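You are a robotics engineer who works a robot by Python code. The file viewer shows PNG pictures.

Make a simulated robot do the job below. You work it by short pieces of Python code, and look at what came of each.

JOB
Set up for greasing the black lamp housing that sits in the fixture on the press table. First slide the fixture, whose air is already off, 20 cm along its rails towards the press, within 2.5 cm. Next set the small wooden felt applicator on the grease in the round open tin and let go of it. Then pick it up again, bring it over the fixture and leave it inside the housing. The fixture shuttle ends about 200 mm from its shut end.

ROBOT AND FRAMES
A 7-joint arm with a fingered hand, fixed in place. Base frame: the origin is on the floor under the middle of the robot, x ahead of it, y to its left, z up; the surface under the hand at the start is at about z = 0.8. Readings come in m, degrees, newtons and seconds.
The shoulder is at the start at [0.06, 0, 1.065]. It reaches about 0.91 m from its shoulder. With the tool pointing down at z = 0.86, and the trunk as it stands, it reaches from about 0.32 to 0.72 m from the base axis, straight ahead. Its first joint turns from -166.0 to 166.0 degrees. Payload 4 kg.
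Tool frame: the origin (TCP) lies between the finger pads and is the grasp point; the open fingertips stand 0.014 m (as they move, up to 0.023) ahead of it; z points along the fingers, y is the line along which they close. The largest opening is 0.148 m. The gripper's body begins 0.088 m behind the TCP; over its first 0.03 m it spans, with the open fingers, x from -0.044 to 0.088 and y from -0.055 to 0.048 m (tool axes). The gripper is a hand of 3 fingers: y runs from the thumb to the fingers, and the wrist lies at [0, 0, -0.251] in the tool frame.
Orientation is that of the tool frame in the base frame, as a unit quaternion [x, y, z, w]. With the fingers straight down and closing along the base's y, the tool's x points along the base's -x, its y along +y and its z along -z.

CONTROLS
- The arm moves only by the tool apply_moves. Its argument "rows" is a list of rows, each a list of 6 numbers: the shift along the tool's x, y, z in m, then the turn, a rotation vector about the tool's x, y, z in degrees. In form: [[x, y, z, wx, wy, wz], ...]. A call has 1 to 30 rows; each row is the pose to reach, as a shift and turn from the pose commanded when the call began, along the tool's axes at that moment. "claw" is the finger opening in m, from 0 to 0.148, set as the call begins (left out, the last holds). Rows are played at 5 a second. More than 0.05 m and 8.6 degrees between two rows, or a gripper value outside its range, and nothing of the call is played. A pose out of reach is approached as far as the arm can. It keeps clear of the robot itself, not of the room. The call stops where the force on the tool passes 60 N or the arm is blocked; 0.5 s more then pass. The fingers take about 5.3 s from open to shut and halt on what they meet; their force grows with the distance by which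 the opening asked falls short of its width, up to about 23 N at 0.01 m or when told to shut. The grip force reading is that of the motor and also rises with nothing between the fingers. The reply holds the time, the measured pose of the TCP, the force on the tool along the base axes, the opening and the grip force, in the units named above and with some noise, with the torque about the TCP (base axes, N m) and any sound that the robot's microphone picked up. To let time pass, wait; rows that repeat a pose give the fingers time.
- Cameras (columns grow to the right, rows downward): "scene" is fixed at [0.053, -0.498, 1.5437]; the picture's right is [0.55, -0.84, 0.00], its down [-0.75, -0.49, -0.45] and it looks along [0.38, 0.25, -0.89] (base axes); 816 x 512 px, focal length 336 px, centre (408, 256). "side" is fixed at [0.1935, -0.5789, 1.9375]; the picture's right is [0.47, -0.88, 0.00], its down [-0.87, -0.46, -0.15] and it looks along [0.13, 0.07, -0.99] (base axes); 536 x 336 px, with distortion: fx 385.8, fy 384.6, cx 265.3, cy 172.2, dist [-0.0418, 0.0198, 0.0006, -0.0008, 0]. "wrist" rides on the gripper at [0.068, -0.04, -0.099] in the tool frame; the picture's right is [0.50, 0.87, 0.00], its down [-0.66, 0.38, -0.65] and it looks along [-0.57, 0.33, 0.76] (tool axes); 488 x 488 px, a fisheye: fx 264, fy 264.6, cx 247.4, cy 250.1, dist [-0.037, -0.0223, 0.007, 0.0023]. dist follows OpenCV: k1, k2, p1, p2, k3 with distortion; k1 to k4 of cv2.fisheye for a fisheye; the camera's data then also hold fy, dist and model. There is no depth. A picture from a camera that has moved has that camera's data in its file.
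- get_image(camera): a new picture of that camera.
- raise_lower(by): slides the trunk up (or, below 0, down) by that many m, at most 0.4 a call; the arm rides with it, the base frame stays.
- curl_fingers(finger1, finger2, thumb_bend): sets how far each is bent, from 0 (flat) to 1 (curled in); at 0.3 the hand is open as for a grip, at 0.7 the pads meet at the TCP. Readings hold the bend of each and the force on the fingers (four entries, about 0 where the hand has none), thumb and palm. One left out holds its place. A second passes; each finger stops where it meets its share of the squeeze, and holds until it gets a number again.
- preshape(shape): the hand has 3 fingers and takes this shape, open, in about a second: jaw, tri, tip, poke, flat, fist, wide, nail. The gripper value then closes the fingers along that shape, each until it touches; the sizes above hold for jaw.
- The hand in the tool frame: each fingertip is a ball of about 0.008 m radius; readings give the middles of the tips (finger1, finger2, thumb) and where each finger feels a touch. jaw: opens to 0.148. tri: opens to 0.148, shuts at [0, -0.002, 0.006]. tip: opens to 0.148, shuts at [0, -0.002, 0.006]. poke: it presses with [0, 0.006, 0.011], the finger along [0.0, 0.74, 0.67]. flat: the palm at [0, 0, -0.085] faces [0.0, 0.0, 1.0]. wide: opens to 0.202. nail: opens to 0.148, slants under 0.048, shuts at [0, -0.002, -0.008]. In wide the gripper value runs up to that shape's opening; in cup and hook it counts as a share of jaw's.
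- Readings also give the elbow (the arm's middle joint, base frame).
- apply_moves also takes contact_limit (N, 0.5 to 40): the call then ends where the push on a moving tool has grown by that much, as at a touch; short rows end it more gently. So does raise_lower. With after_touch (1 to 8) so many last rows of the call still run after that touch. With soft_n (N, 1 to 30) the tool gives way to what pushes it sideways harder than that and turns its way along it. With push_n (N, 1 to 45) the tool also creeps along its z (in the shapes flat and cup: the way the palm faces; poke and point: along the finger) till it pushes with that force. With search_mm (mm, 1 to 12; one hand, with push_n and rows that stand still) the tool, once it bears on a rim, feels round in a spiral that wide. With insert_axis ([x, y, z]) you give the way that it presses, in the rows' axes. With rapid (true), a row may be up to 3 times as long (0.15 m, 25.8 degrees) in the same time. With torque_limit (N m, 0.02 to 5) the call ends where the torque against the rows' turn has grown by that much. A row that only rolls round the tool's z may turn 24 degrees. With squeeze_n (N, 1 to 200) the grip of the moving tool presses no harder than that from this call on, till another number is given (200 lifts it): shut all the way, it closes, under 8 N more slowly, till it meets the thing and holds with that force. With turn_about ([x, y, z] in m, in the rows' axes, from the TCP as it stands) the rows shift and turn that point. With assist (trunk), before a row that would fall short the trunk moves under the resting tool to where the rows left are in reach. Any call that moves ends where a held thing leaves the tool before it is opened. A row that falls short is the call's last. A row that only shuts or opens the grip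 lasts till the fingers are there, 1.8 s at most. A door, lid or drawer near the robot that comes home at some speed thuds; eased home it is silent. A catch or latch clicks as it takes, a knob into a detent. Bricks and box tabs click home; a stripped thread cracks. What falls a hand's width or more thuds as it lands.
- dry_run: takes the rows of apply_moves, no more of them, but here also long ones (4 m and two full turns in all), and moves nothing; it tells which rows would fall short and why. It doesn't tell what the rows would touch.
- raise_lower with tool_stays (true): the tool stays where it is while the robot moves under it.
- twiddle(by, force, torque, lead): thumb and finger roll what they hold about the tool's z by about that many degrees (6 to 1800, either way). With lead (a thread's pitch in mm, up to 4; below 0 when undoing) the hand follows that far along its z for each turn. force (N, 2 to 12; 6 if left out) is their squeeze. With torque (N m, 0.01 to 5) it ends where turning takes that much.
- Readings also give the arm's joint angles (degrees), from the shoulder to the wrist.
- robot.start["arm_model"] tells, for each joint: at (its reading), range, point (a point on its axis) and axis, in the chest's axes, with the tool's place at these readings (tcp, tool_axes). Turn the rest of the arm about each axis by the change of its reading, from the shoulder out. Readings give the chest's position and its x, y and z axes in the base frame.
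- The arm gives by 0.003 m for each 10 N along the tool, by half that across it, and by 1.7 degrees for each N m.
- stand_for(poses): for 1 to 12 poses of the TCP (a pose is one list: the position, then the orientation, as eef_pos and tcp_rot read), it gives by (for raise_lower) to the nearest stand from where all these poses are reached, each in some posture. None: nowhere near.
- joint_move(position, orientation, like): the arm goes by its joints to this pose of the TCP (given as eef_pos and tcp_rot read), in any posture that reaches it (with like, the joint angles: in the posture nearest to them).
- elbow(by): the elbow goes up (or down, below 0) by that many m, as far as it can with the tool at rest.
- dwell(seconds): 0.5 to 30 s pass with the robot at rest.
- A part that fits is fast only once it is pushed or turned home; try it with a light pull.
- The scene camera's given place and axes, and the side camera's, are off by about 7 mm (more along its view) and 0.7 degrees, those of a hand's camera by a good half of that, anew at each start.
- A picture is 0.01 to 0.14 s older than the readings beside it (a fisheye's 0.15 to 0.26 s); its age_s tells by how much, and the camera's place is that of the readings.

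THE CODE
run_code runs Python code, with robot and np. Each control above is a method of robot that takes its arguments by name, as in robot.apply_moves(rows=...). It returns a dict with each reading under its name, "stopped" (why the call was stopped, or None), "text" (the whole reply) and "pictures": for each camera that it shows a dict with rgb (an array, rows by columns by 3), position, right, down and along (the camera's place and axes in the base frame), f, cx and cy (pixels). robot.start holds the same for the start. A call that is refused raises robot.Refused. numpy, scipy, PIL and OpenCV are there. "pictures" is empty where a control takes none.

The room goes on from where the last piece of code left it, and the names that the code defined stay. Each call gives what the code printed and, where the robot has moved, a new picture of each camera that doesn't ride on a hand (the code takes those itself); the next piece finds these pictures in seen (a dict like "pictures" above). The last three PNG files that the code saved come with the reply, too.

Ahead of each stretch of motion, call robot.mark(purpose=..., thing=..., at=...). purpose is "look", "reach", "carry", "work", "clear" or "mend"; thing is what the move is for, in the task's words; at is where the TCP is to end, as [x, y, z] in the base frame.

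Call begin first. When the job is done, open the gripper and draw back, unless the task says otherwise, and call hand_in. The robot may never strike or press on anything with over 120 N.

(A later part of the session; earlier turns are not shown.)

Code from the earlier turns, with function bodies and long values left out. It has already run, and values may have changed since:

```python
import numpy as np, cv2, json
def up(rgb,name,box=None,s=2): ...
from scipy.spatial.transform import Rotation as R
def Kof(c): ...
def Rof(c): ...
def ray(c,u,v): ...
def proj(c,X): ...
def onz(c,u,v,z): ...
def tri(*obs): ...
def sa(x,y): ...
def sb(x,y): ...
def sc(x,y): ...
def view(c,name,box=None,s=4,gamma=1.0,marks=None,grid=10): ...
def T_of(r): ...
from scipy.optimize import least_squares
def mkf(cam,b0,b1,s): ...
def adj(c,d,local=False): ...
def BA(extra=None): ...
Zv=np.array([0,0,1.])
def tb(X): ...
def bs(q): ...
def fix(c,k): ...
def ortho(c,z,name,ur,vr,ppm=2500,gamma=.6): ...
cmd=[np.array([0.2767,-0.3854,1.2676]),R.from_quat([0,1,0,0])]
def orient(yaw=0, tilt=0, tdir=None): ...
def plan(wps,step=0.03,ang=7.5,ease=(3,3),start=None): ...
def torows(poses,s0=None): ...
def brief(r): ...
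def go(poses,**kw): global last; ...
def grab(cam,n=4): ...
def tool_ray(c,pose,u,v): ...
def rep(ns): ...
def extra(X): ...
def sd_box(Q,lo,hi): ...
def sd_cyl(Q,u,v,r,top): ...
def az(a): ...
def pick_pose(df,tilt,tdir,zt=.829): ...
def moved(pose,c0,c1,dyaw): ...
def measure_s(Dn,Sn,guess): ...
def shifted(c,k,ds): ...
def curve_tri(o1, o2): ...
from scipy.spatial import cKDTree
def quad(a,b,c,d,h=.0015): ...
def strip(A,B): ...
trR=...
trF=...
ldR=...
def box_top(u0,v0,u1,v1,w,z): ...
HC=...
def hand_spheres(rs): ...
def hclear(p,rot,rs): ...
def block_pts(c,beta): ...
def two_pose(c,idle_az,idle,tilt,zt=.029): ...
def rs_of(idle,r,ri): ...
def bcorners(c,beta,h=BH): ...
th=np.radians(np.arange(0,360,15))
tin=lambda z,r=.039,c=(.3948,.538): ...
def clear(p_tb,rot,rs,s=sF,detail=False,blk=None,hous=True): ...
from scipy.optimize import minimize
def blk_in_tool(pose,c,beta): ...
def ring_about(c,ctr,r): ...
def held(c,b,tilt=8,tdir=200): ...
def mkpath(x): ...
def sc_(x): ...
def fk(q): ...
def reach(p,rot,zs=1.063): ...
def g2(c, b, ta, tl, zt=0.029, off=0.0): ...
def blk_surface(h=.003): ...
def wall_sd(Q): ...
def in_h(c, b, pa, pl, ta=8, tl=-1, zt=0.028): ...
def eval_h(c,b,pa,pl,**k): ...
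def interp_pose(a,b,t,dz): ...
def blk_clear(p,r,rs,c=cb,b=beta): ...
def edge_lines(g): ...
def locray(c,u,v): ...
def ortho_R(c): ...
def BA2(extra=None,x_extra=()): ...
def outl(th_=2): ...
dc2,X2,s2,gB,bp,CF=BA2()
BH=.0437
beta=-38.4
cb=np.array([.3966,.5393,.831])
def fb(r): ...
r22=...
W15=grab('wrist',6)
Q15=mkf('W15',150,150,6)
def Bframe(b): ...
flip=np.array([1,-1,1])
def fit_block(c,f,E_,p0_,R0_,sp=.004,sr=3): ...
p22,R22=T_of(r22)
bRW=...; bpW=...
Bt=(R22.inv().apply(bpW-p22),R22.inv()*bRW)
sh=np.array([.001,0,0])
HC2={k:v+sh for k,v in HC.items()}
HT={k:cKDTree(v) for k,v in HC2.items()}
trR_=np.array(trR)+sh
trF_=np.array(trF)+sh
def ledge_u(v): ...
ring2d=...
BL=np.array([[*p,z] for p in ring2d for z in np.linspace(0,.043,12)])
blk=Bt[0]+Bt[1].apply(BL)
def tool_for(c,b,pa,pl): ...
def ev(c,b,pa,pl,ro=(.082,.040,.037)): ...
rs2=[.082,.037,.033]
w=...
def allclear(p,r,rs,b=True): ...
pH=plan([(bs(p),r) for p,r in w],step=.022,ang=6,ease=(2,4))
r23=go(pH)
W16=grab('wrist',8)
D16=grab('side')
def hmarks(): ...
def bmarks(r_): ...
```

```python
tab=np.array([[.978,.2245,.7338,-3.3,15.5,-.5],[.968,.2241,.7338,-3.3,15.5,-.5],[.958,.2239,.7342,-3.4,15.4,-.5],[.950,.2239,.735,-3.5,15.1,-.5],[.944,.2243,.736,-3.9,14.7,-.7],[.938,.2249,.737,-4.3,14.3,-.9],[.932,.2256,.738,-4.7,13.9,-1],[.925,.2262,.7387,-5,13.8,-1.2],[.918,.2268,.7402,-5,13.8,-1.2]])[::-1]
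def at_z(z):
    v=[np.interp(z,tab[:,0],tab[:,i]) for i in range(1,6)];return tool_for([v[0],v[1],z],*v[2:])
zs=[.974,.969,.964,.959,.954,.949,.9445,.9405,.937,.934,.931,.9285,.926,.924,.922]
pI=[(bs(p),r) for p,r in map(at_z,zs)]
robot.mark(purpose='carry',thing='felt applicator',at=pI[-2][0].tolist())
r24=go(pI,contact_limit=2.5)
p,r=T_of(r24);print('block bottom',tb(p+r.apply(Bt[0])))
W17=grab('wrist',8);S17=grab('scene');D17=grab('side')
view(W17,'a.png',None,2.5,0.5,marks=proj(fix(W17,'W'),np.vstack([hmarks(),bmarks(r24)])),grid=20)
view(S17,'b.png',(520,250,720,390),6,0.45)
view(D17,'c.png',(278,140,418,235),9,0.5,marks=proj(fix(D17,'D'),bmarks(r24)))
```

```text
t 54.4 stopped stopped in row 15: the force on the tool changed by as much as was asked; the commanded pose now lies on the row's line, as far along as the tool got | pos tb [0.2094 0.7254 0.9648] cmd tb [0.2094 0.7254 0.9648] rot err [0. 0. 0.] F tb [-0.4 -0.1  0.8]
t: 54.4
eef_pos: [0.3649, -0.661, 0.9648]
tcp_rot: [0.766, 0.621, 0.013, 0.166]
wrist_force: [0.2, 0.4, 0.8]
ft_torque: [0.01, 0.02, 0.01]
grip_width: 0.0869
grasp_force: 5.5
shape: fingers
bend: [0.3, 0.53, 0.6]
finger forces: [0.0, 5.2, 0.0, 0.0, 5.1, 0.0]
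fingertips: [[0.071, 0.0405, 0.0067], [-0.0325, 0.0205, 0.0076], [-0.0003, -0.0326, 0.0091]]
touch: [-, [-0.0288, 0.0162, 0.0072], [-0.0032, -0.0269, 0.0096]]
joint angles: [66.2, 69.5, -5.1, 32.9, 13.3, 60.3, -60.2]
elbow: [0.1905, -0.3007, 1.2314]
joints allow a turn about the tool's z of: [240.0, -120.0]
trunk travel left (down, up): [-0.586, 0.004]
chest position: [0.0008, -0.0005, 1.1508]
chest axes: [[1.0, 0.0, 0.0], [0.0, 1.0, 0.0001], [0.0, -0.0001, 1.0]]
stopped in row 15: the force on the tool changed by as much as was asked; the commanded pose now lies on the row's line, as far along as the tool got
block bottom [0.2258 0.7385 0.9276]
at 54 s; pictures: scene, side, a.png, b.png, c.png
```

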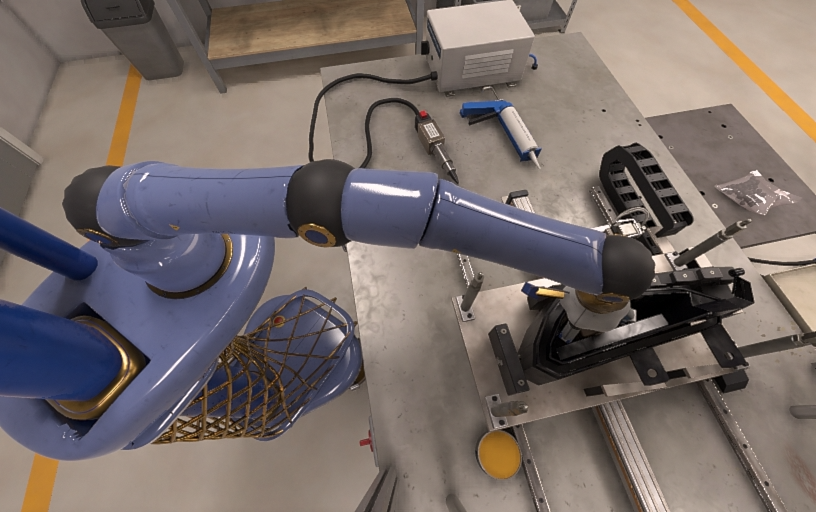

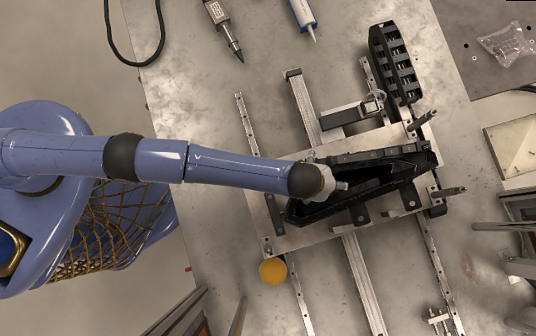

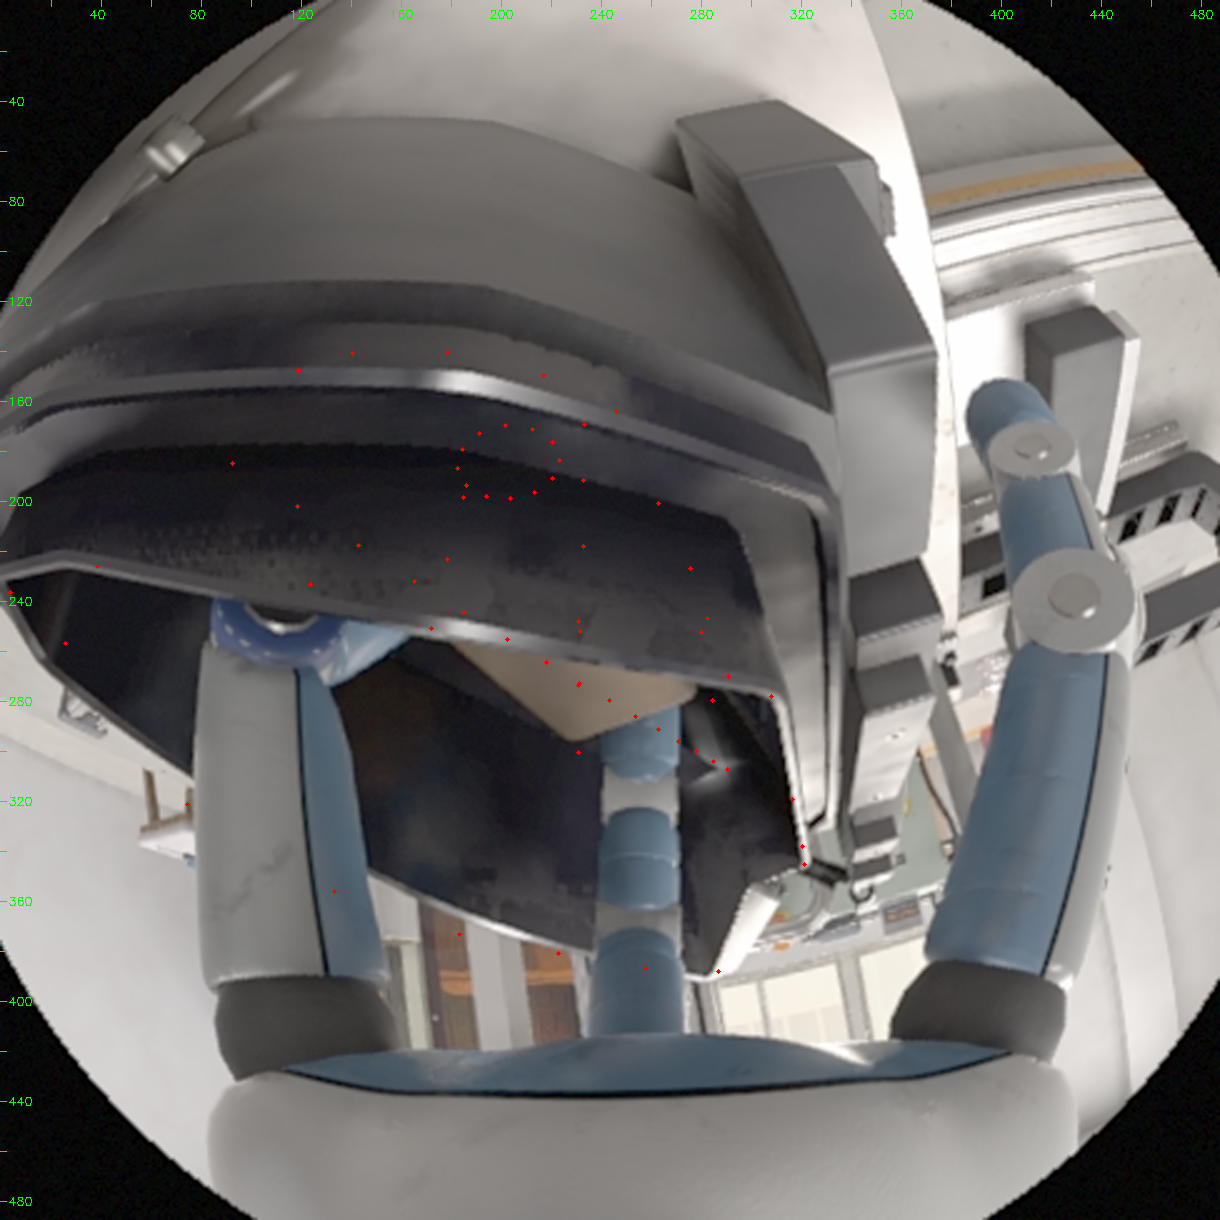

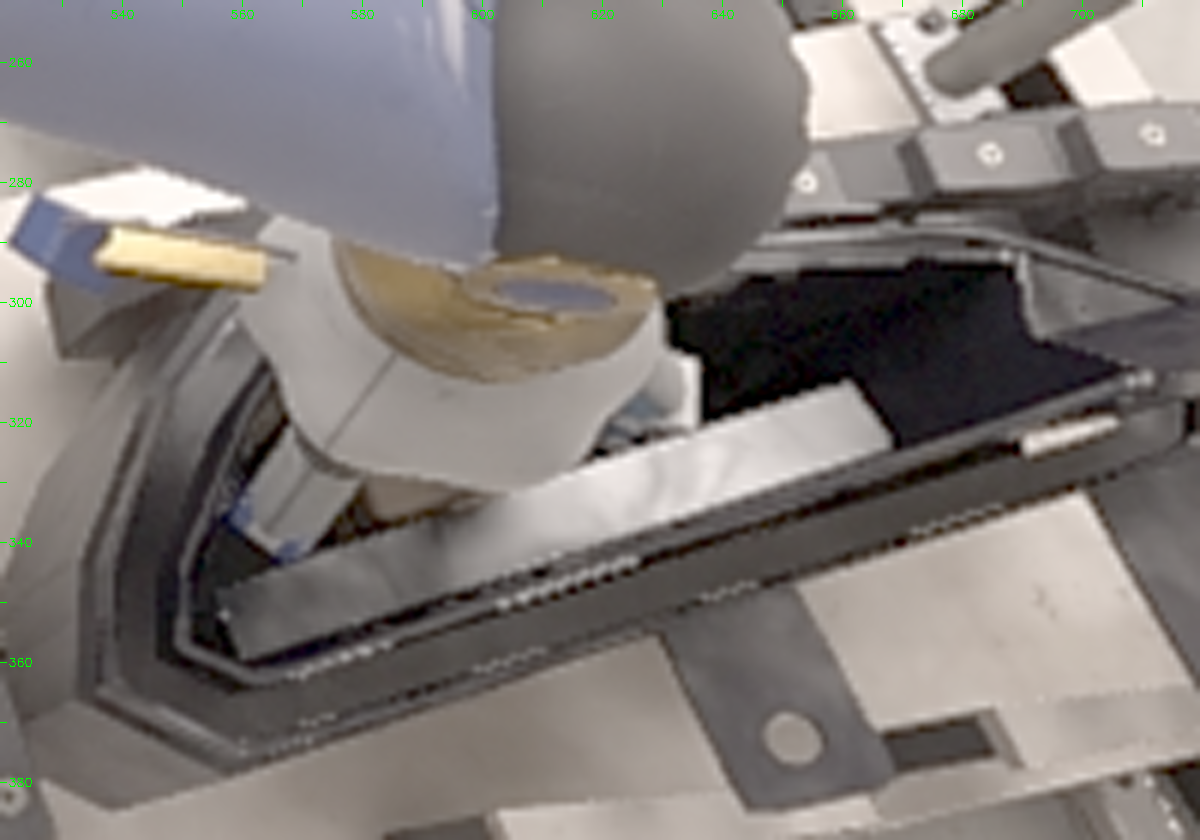

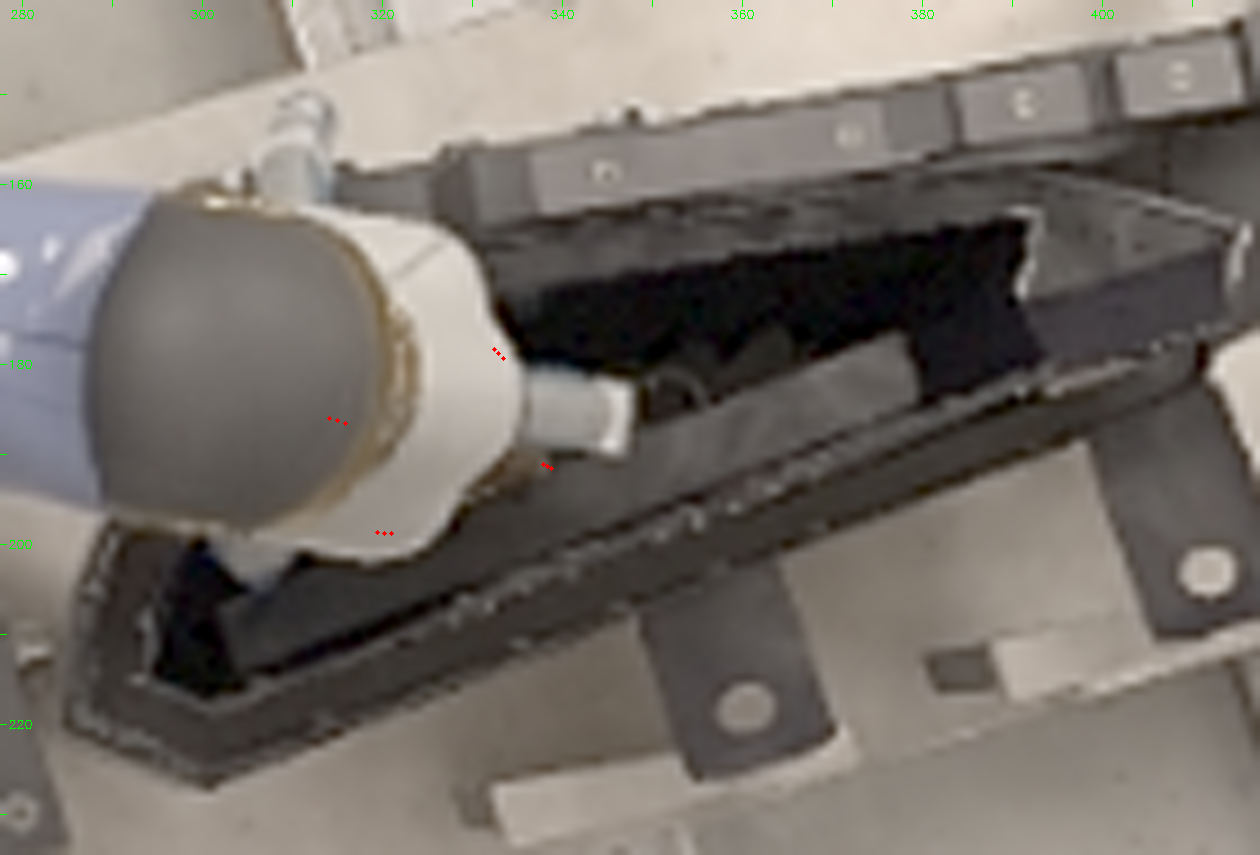

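```python
x=at_z(.9276);print(x[0],tb(r24['eef_pos']));cmd[0],cmd[1]=bs(x[0]),x[1]
rs3=[.082,.052,.039]
print(hclear(*x,rs3))
robot.mark(purpose='clear',thing='felt applicator',at=bs([.13,.60,1.16]).tolist())
r25=robot.curl_fingers(finger2=0.47,thumb_bend=0.535);fb(r25);print(r25['text'])
W18=grab('wrist',4);S18=grab('scene')
view(W18,'a.png',(60,180,380,420),3,0.5)
view(S18,'b.png',(520,250,720,390),6,0.45)
w=[(x[0]+[0,.002,.02],x[1]),(x[0]+[0,.002,.055],x[1]),(x[0]+[-.003,-.006,.10],x[1]),(np.array([.175,.665,1.135]),x[1]),(np.array([.12,.58,1.17]),x[1])]
pJ=plan([(bs(p),r) for p,r in w],step=.024,ease=(4,3))
for p,r in pJ: print(tb(p),round(reach(tb(p),r,1.15),3),allclear(tb(p),r,rs3,False))
print(robot.dry_run(rows=torows(pJ))['text'])
```

```text
[0.2098 0.7255 0.9649] [0.2094 0.7254 0.9648]
{'trail': (0.0023, 'th'), 'flange': (0.0027, 'th'), 'lead': (0.0164, 'f2'), 'ledge': (0.0061, 'th'), 'sup': (0.0063, 'f1'), 'tab': (0.0461, 'f2')}
55.6 None [0.3, 0.47, 0.53] [0.0, 0.1, 0.0, 0.0, 0.0, 0.0] [[0.071, 0.0405, 0.0067], [-0.0439, 0.0259, 0.0059], [0.0004, -0.0397, 0.0065]] None 0.1 [-0.11, -0.08, 0.46]
t: 55.6
eef_pos: [0.365, -0.6611, 0.9647]
tcp_rot: [0.766, 0.621, 0.014, 0.166]
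wrist_force: [0.7, 0.5, 0.0]
mean force: [-0.11, -0.08, 0.46]
ft_torque: [0.02, 0.0, 0.01]
grip_width: 0.0926
grasp_force: 0.1
shape: fingers
bend: [0.3, 0.47, 0.53]
finger forces: [0.0, 0.1, 0.0, 0.0, 0.0, 0.0]
fingertips: [[0.071, 0.0405, 0.0067], [-0.0439, 0.0259, 0.0059], [0.0004, -0.0397, 0.0065]]
joint angles: [66.2, 69.5, -5.1, 32.9, 13.3, 60.2, -60.2]
elbow: [0.189, -0.3008, 1.2315]
trunk travel left (down, up): [-0.586, 0.004]
chest position: [0.0008, -0.0005, 1.1508]
chest axes: [[1.0, 0.0, 0.0], [0.0, 1.0, 0.0001], [0.0, -0.0001, 1.0]]
[0.2098 0.7261 0.9694] 0.654 {'trail': (0.0041, 'th'), 'flange': (0.0041, 'th'), 'lead': (0.017, 'f2'), 'ledge': (0.0074, 'th'), 'sup': (0.0077, 'f1')}
[0.2098 0.7272 0.9784] 0.656 {'trail': (0.0088, 'th'), 'flange': (0.0088, 'th'), 'lead': (0.0187, 'f2'), 'ledge': (0.0102, 'th'), 'sup': (0.0126, 'f1')}
[0.2098 0.7275 0.9919] 0.658 {'trail': (0.0151, 'th'), 'flange': (0.0151, 'th'), 'lead': (0.0212, 'f2'), 'ledge': (0.0191, 'th'), 'sup': (0.0234, 'f1')}
[0.2098 0.7275 1.01  ] 0.66 {'trail': (0.0218, 'th'), 'flange': (0.0218, 'th'), 'lead': (0.0242, 'f2')}
[0.2095 0.7266 1.0326] 0.663 {}
[0.2079 0.7223 1.0547] 0.663 {}
[0.2048 0.7153 1.0759] 0.66 {}
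[0.1988 0.7045 1.0948] 0.653 {}
[0.191  0.6914 1.1114] 0.644 {}
[0.1821 0.6766 1.126 ] 0.632 {}
[0.1722 0.6604 1.1381] 0.619 {}
[0.1615 0.6433 1.1485] 0.605 {}
[0.1502 0.6258 1.1572] 0.589 {}
[0.1384 0.6078 1.164 ] 0.573 {}
[0.1293 0.594  1.1677] 0.561 {}
[0.1231 0.5847 1.1694] 0.552 {}
[0.12 0.58 1.17] 0.547 {}
every row is in reach
fingertips at the last pose, as now bent (base frame): [[0.382, -0.435, 1.161], [0.342, -0.543, 1.178], [0.289, -0.49, 1.151]]
at 56 s; pictures: scene, side, a.png, b.png
```

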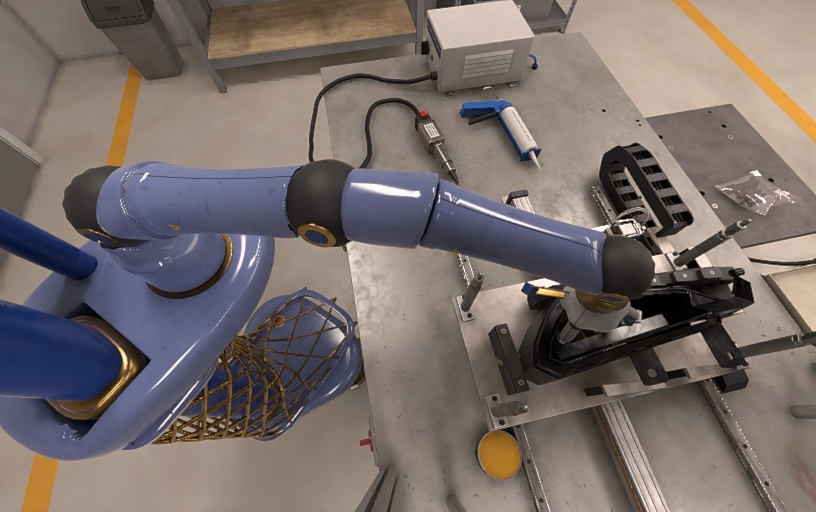

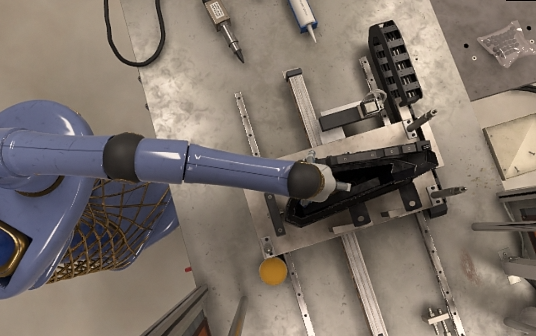

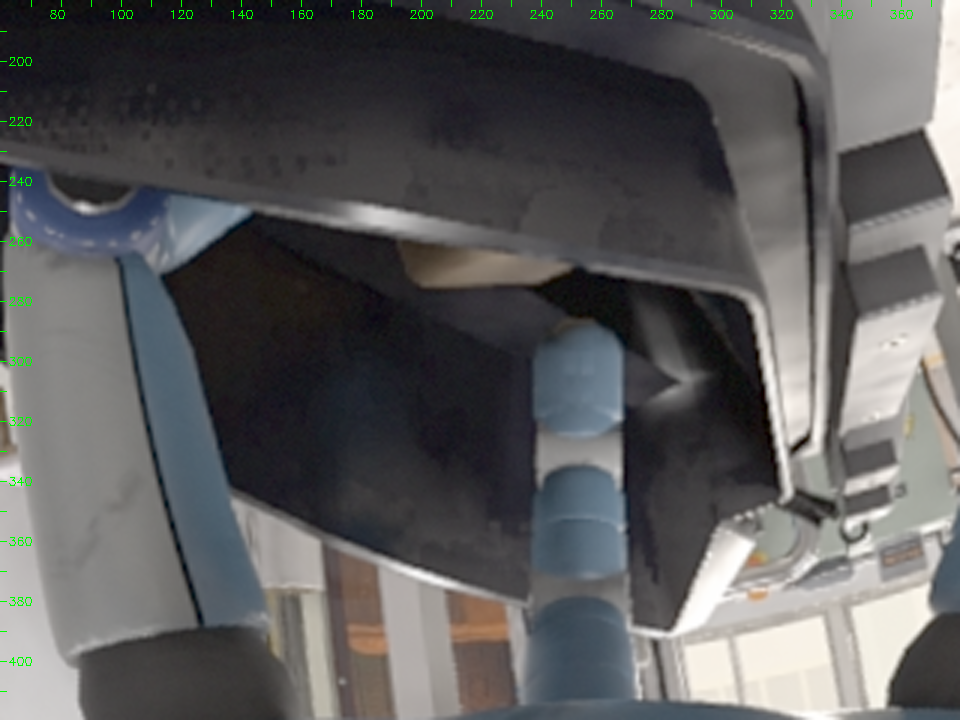

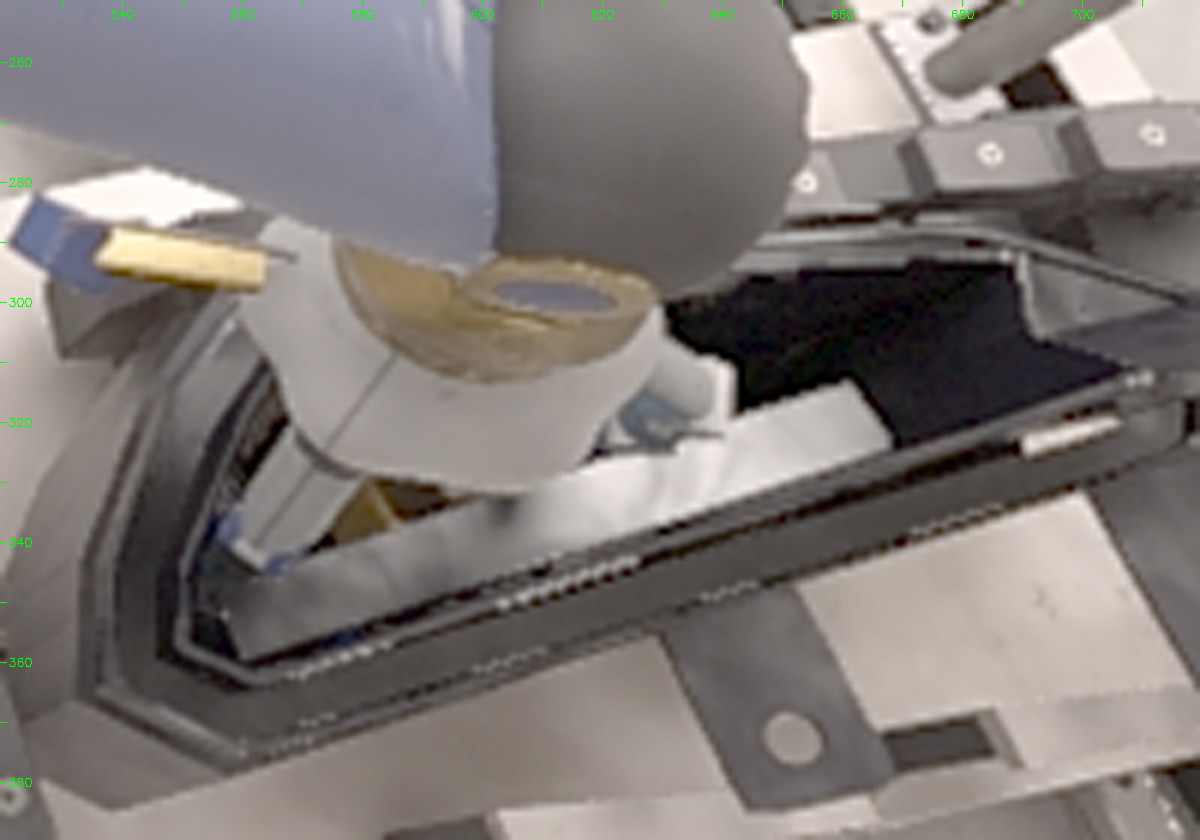

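```python
def lean(r,d): return R.from_rotvec(np.cross(Zv,bs(az(200)))*np.radians(d))*r
w=[(x[0]+[0,.0005,.02],x[1]),(x[0]+[0,-.002,.055],lean(x[1],.5)),(x[0]+[-.003,-.012,.10],lean(x[1],1)),(np.array([.175,.66,1.13]),x[1]),(np.array([.11,.57,1.17]),lean(x[1],-5))]
pJ=plan([(bs(p),r) for p,r in w],step=.024,ease=(4,3))
for p,r in pJ: print(tb(p),round(reach(tb(p),r,1.15),3),allclear(tb(p),r,rs3,False))
robot.mark(purpose='clear',thing='felt applicator',at=pJ[-1][0].tolist())
r26=go(pJ[:7])
W19=grab('wrist',1)
if not r26['stopped']:
    pK=plan([(bs(p),r) for p,r in w[3:]],step=.016,ease=(1,3));print(len(pK),[allclear(tb(p),r,[.082]*3,False) for p,r in pK])
    r27=go(pK,claw=0.148)
S20=grab('scene',6);D20=grab('side',6)
print(measure_s(D20,S20,.19))
view(W19,'a.png',(100,60,380,300),4,0.5)
view(S20,'b.png',(520,270,720,390),7,0.5)
view(D20,'c.png',(278,150,418,235),10,0.5)
```

```text
[0.2098 0.7257 0.9695] 0.654 {'trail': (0.0038, 'th'), 'flange': (0.0038, 'th'), 'lead': (0.0171, 'f2'), 'ledge': (0.0075, 'th'), 'sup': (0.0077, 'f1')}
[0.2098 0.7259 0.9788] 0.655 {'trail': (0.0082, 'th'), 'flange': (0.0082, 'th'), 'lead': (0.0189, 'f2'), 'ledge': (0.0104, 'th'), 'sup': (0.0127, 'f1')}
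[0.2098 0.7258 0.9926] 0.656 {'trail': (0.0144, 'th'), 'flange': (0.0144, 'th'), 'lead': (0.0215, 'f2'), 'ledge': (0.0197, 'th'), 'sup': (0.0239, 'f1')}
[0.2098 0.7244 1.0111] 0.656 {'trail': (0.0204, 'th'), 'flange': (0.0204, 'th'), 'lead': (0.0248, 'f2')}
[0.2094 0.7215 1.034 ] 0.655 {}
[0.2077 0.7162 1.0564] 0.653 {}
[0.2043 0.7078 1.0775] 0.65 {}
[0.1974 0.6956 1.0959] 0.642 {}
[0.1887 0.6814 1.1118] 0.632 {}
[0.1787 0.6658 1.1257] 0.621 {}
[0.1679 0.6491 1.1374] 0.609 {}
[0.1562 0.6321 1.1478] 0.598 {}
[0.1437 0.6147 1.1566] 0.587 {}
[0.1306 0.5971 1.1635] 0.575 {}
[0.1204 0.5836 1.1674] 0.566 {}
[0.1135 0.5745 1.1693] 0.56 {}
[0.11 0.57 1.17] 0.557 {}
t 57.5 stopped None | pos tb [0.2036 0.7081 1.0776] cmd tb [0.2043 0.7078 1.0775] rot err [0.09 0.07 0.38] F tb [-0.6  0.4 -0.6]
t: 57.5
eef_pos: [0.3567, -0.6447, 1.0776]
tcp_rot: [0.762, 0.624, 0.014, 0.171]
wrist_force: [0.7, 0.1, -0.6]
ft_torque: [-0.01, 0.02, -0.01]
grip_width: 0.0923
grasp_force: 0.0
shape: fingers
bend: [0.3, 0.47, 0.53]
finger forces: [0.1, 0.0, 0.0, 0.0, 0.1, 0.1]
fingertips: [[0.071, 0.0405, 0.0067], [-0.0439, 0.0259, 0.0059], [-0.0005, -0.0389, 0.006]]
joint angles: [66.2, 58.3, -5.1, 35.5, 12.6, 68.3, -59.6]
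elbow: [0.1826, -0.2806, 1.2959]
joints allow a turn about the tool's z of: [240.0, -120.0]
trunk travel left (down, up): [-0.586, 0.004]
chest position: [0.001, -0.0007, 1.1508]
chest axes: [[1.0, 0.0, -0.0002], [0.0, 1.0, 0.0003], [0.0002, -0.0003, 1.0]]
15 [{}, {}, {}, {}, {}, {}, {}, {}, {}, {}, {}, {}, {}, {}, {}]
t 60.9 stopped None | pos tb [0.1101 0.5687 1.1684] cmd tb [0.11 0.57 1.17] rot err [-0.29  0.02 -0.14] F tb [-0.1 -0.  -1.1]
t: 60.9
eef_pos: [0.3243, -0.48, 1.1684]
tcp_rot: [0.772, 0.623, 0.024, 0.124]
wrist_force: [0.1, 0.1, -1.1]
ft_torque: [-0.03, 0.01, 0.01]
grip_width: 0.148
grasp_force: 0.1
shape: jaw
bend: [0.3, 0.29, 0.3]
finger forces: [0.0, 0.0, 0.0, 0.0, 0.0, 0.0]
fingertips: [[0.071, 0.0405, 0.0067], [-0.0703, 0.0404, 0.0057], [-0.0003, -0.082, 0.0061]]
joint angles: [59.4, 23.4, -6.1, 79.1, 9.3, 64.6, -55.7]
elbow: [0.1401, -0.1466, 1.445]
joints allow a turn about the tool's z of: [250.0, -130.0]
trunk travel left (down, up): [-0.586, 0.004]
chest position: [0.0008, -0.0005, 1.1509]
chest axes: [[1.0, 0.0, 0.0], [0.0, 1.0, 0.0001], [0.0, -0.0001, 1.0]]
[('D', 'scr2', 0.1968, 0.8), ('D', 'tab1', 0.1956, 0.97), ('D', 's2', 0.196, 0.8), ('D', 's3', 0.1944, 0.82), ('S', 'scr2', 0.1792, 0.72), ('S', 'tab1', 0.2076, 0.4), ('S', 's2', 0.1972, 0.69), ('S', 's3', 0.196, 0.74)]
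at 61 s; pictures: scene, side, a.png, b.png, c.png
```

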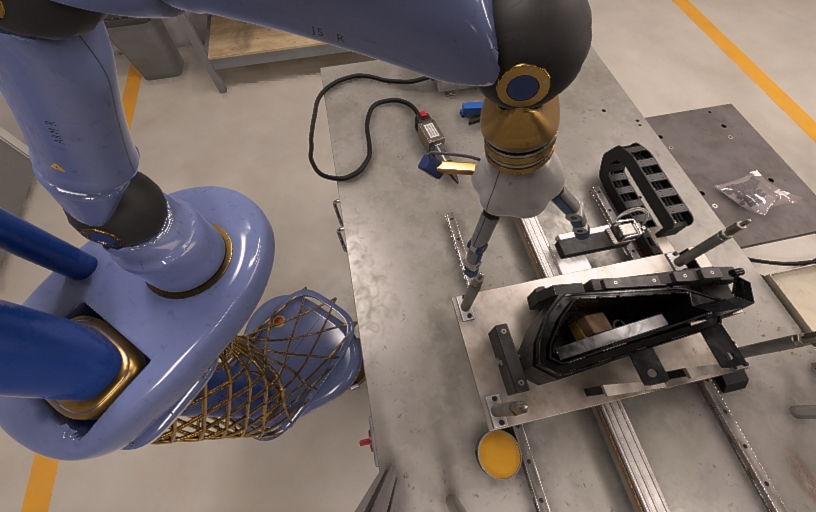

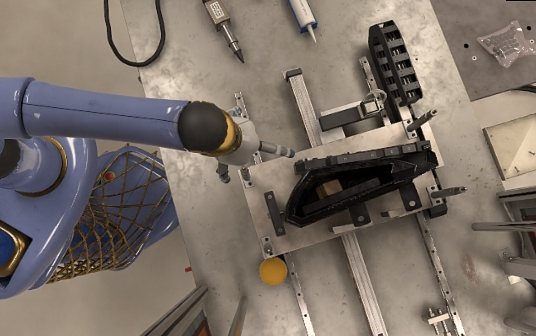

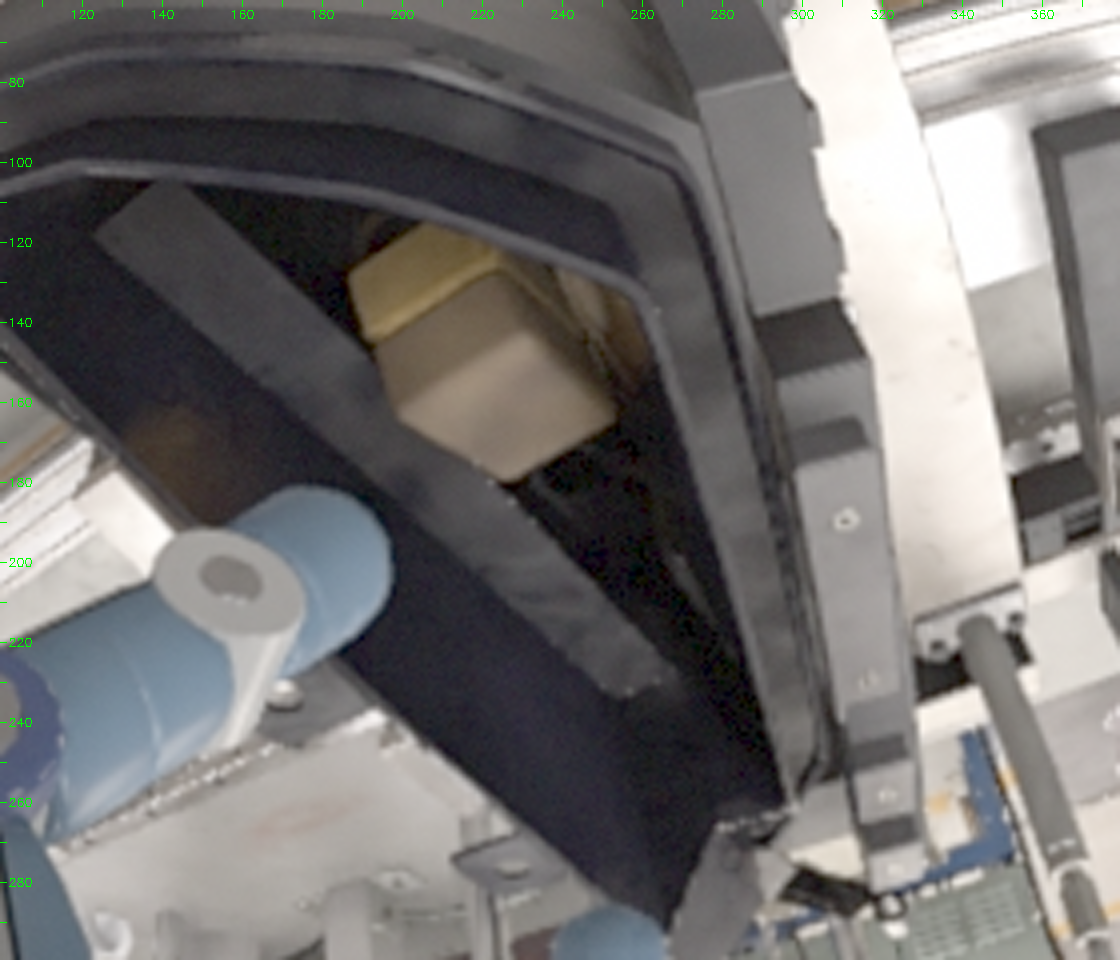

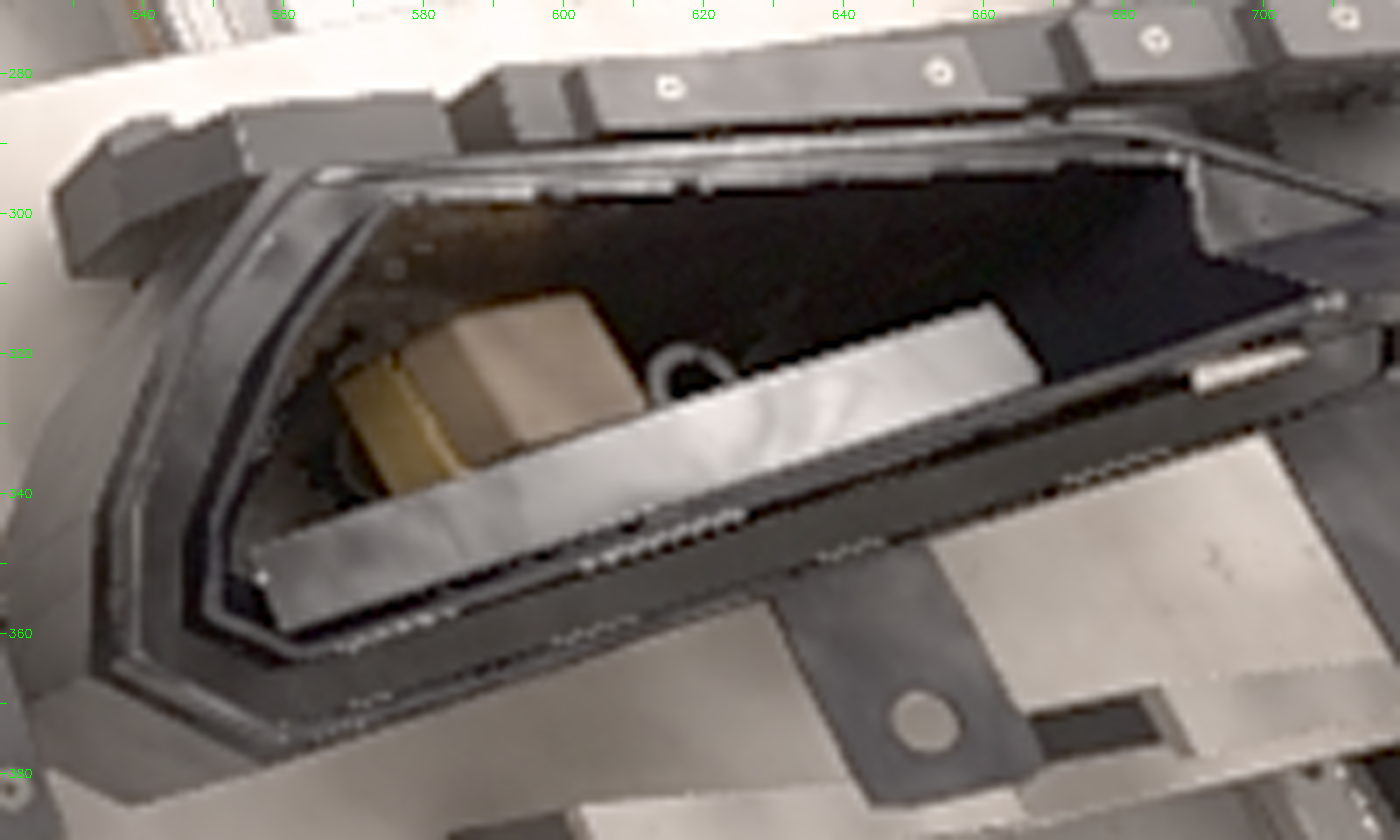

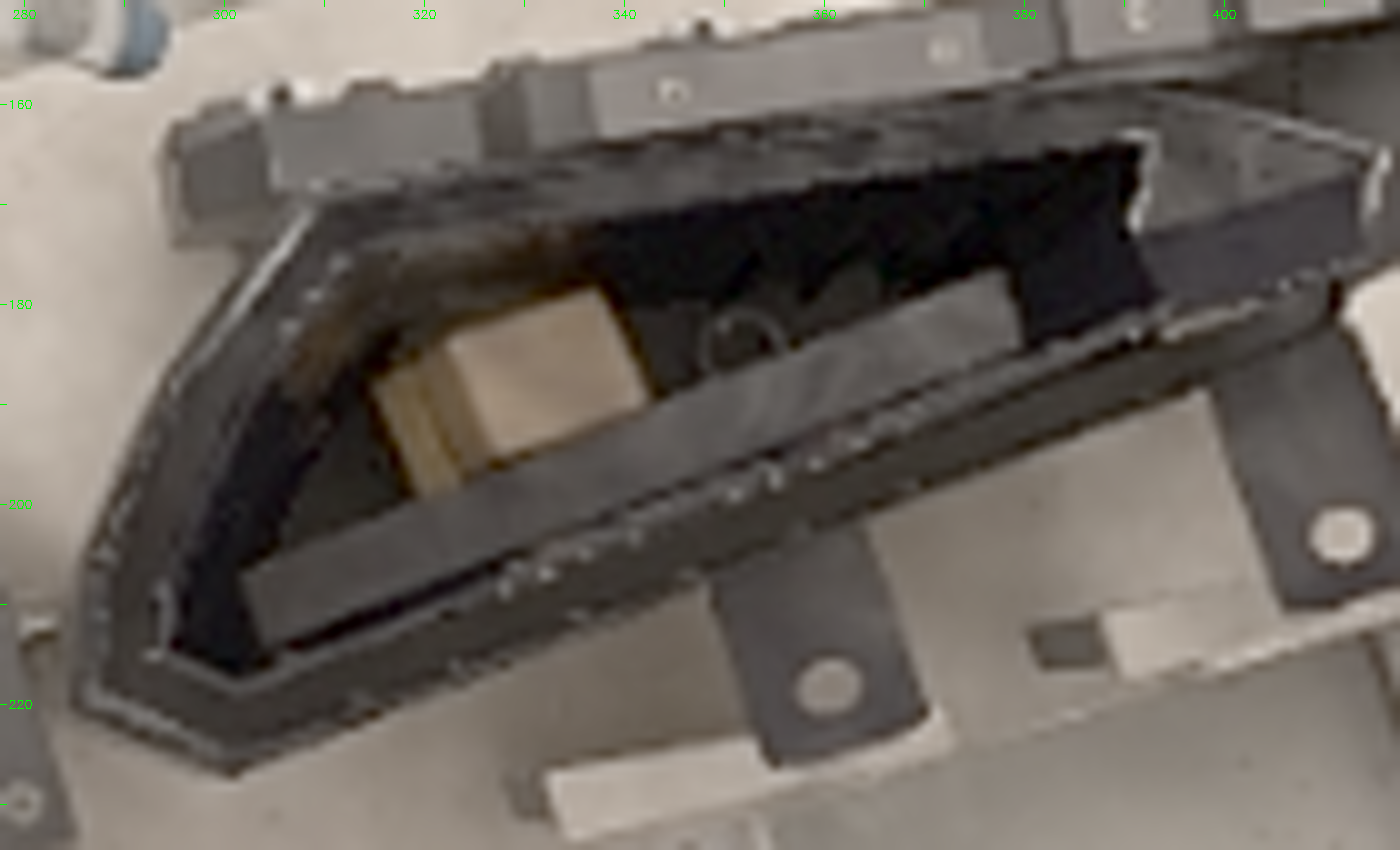

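Request:
hand_in()

```text
Handed in.
```

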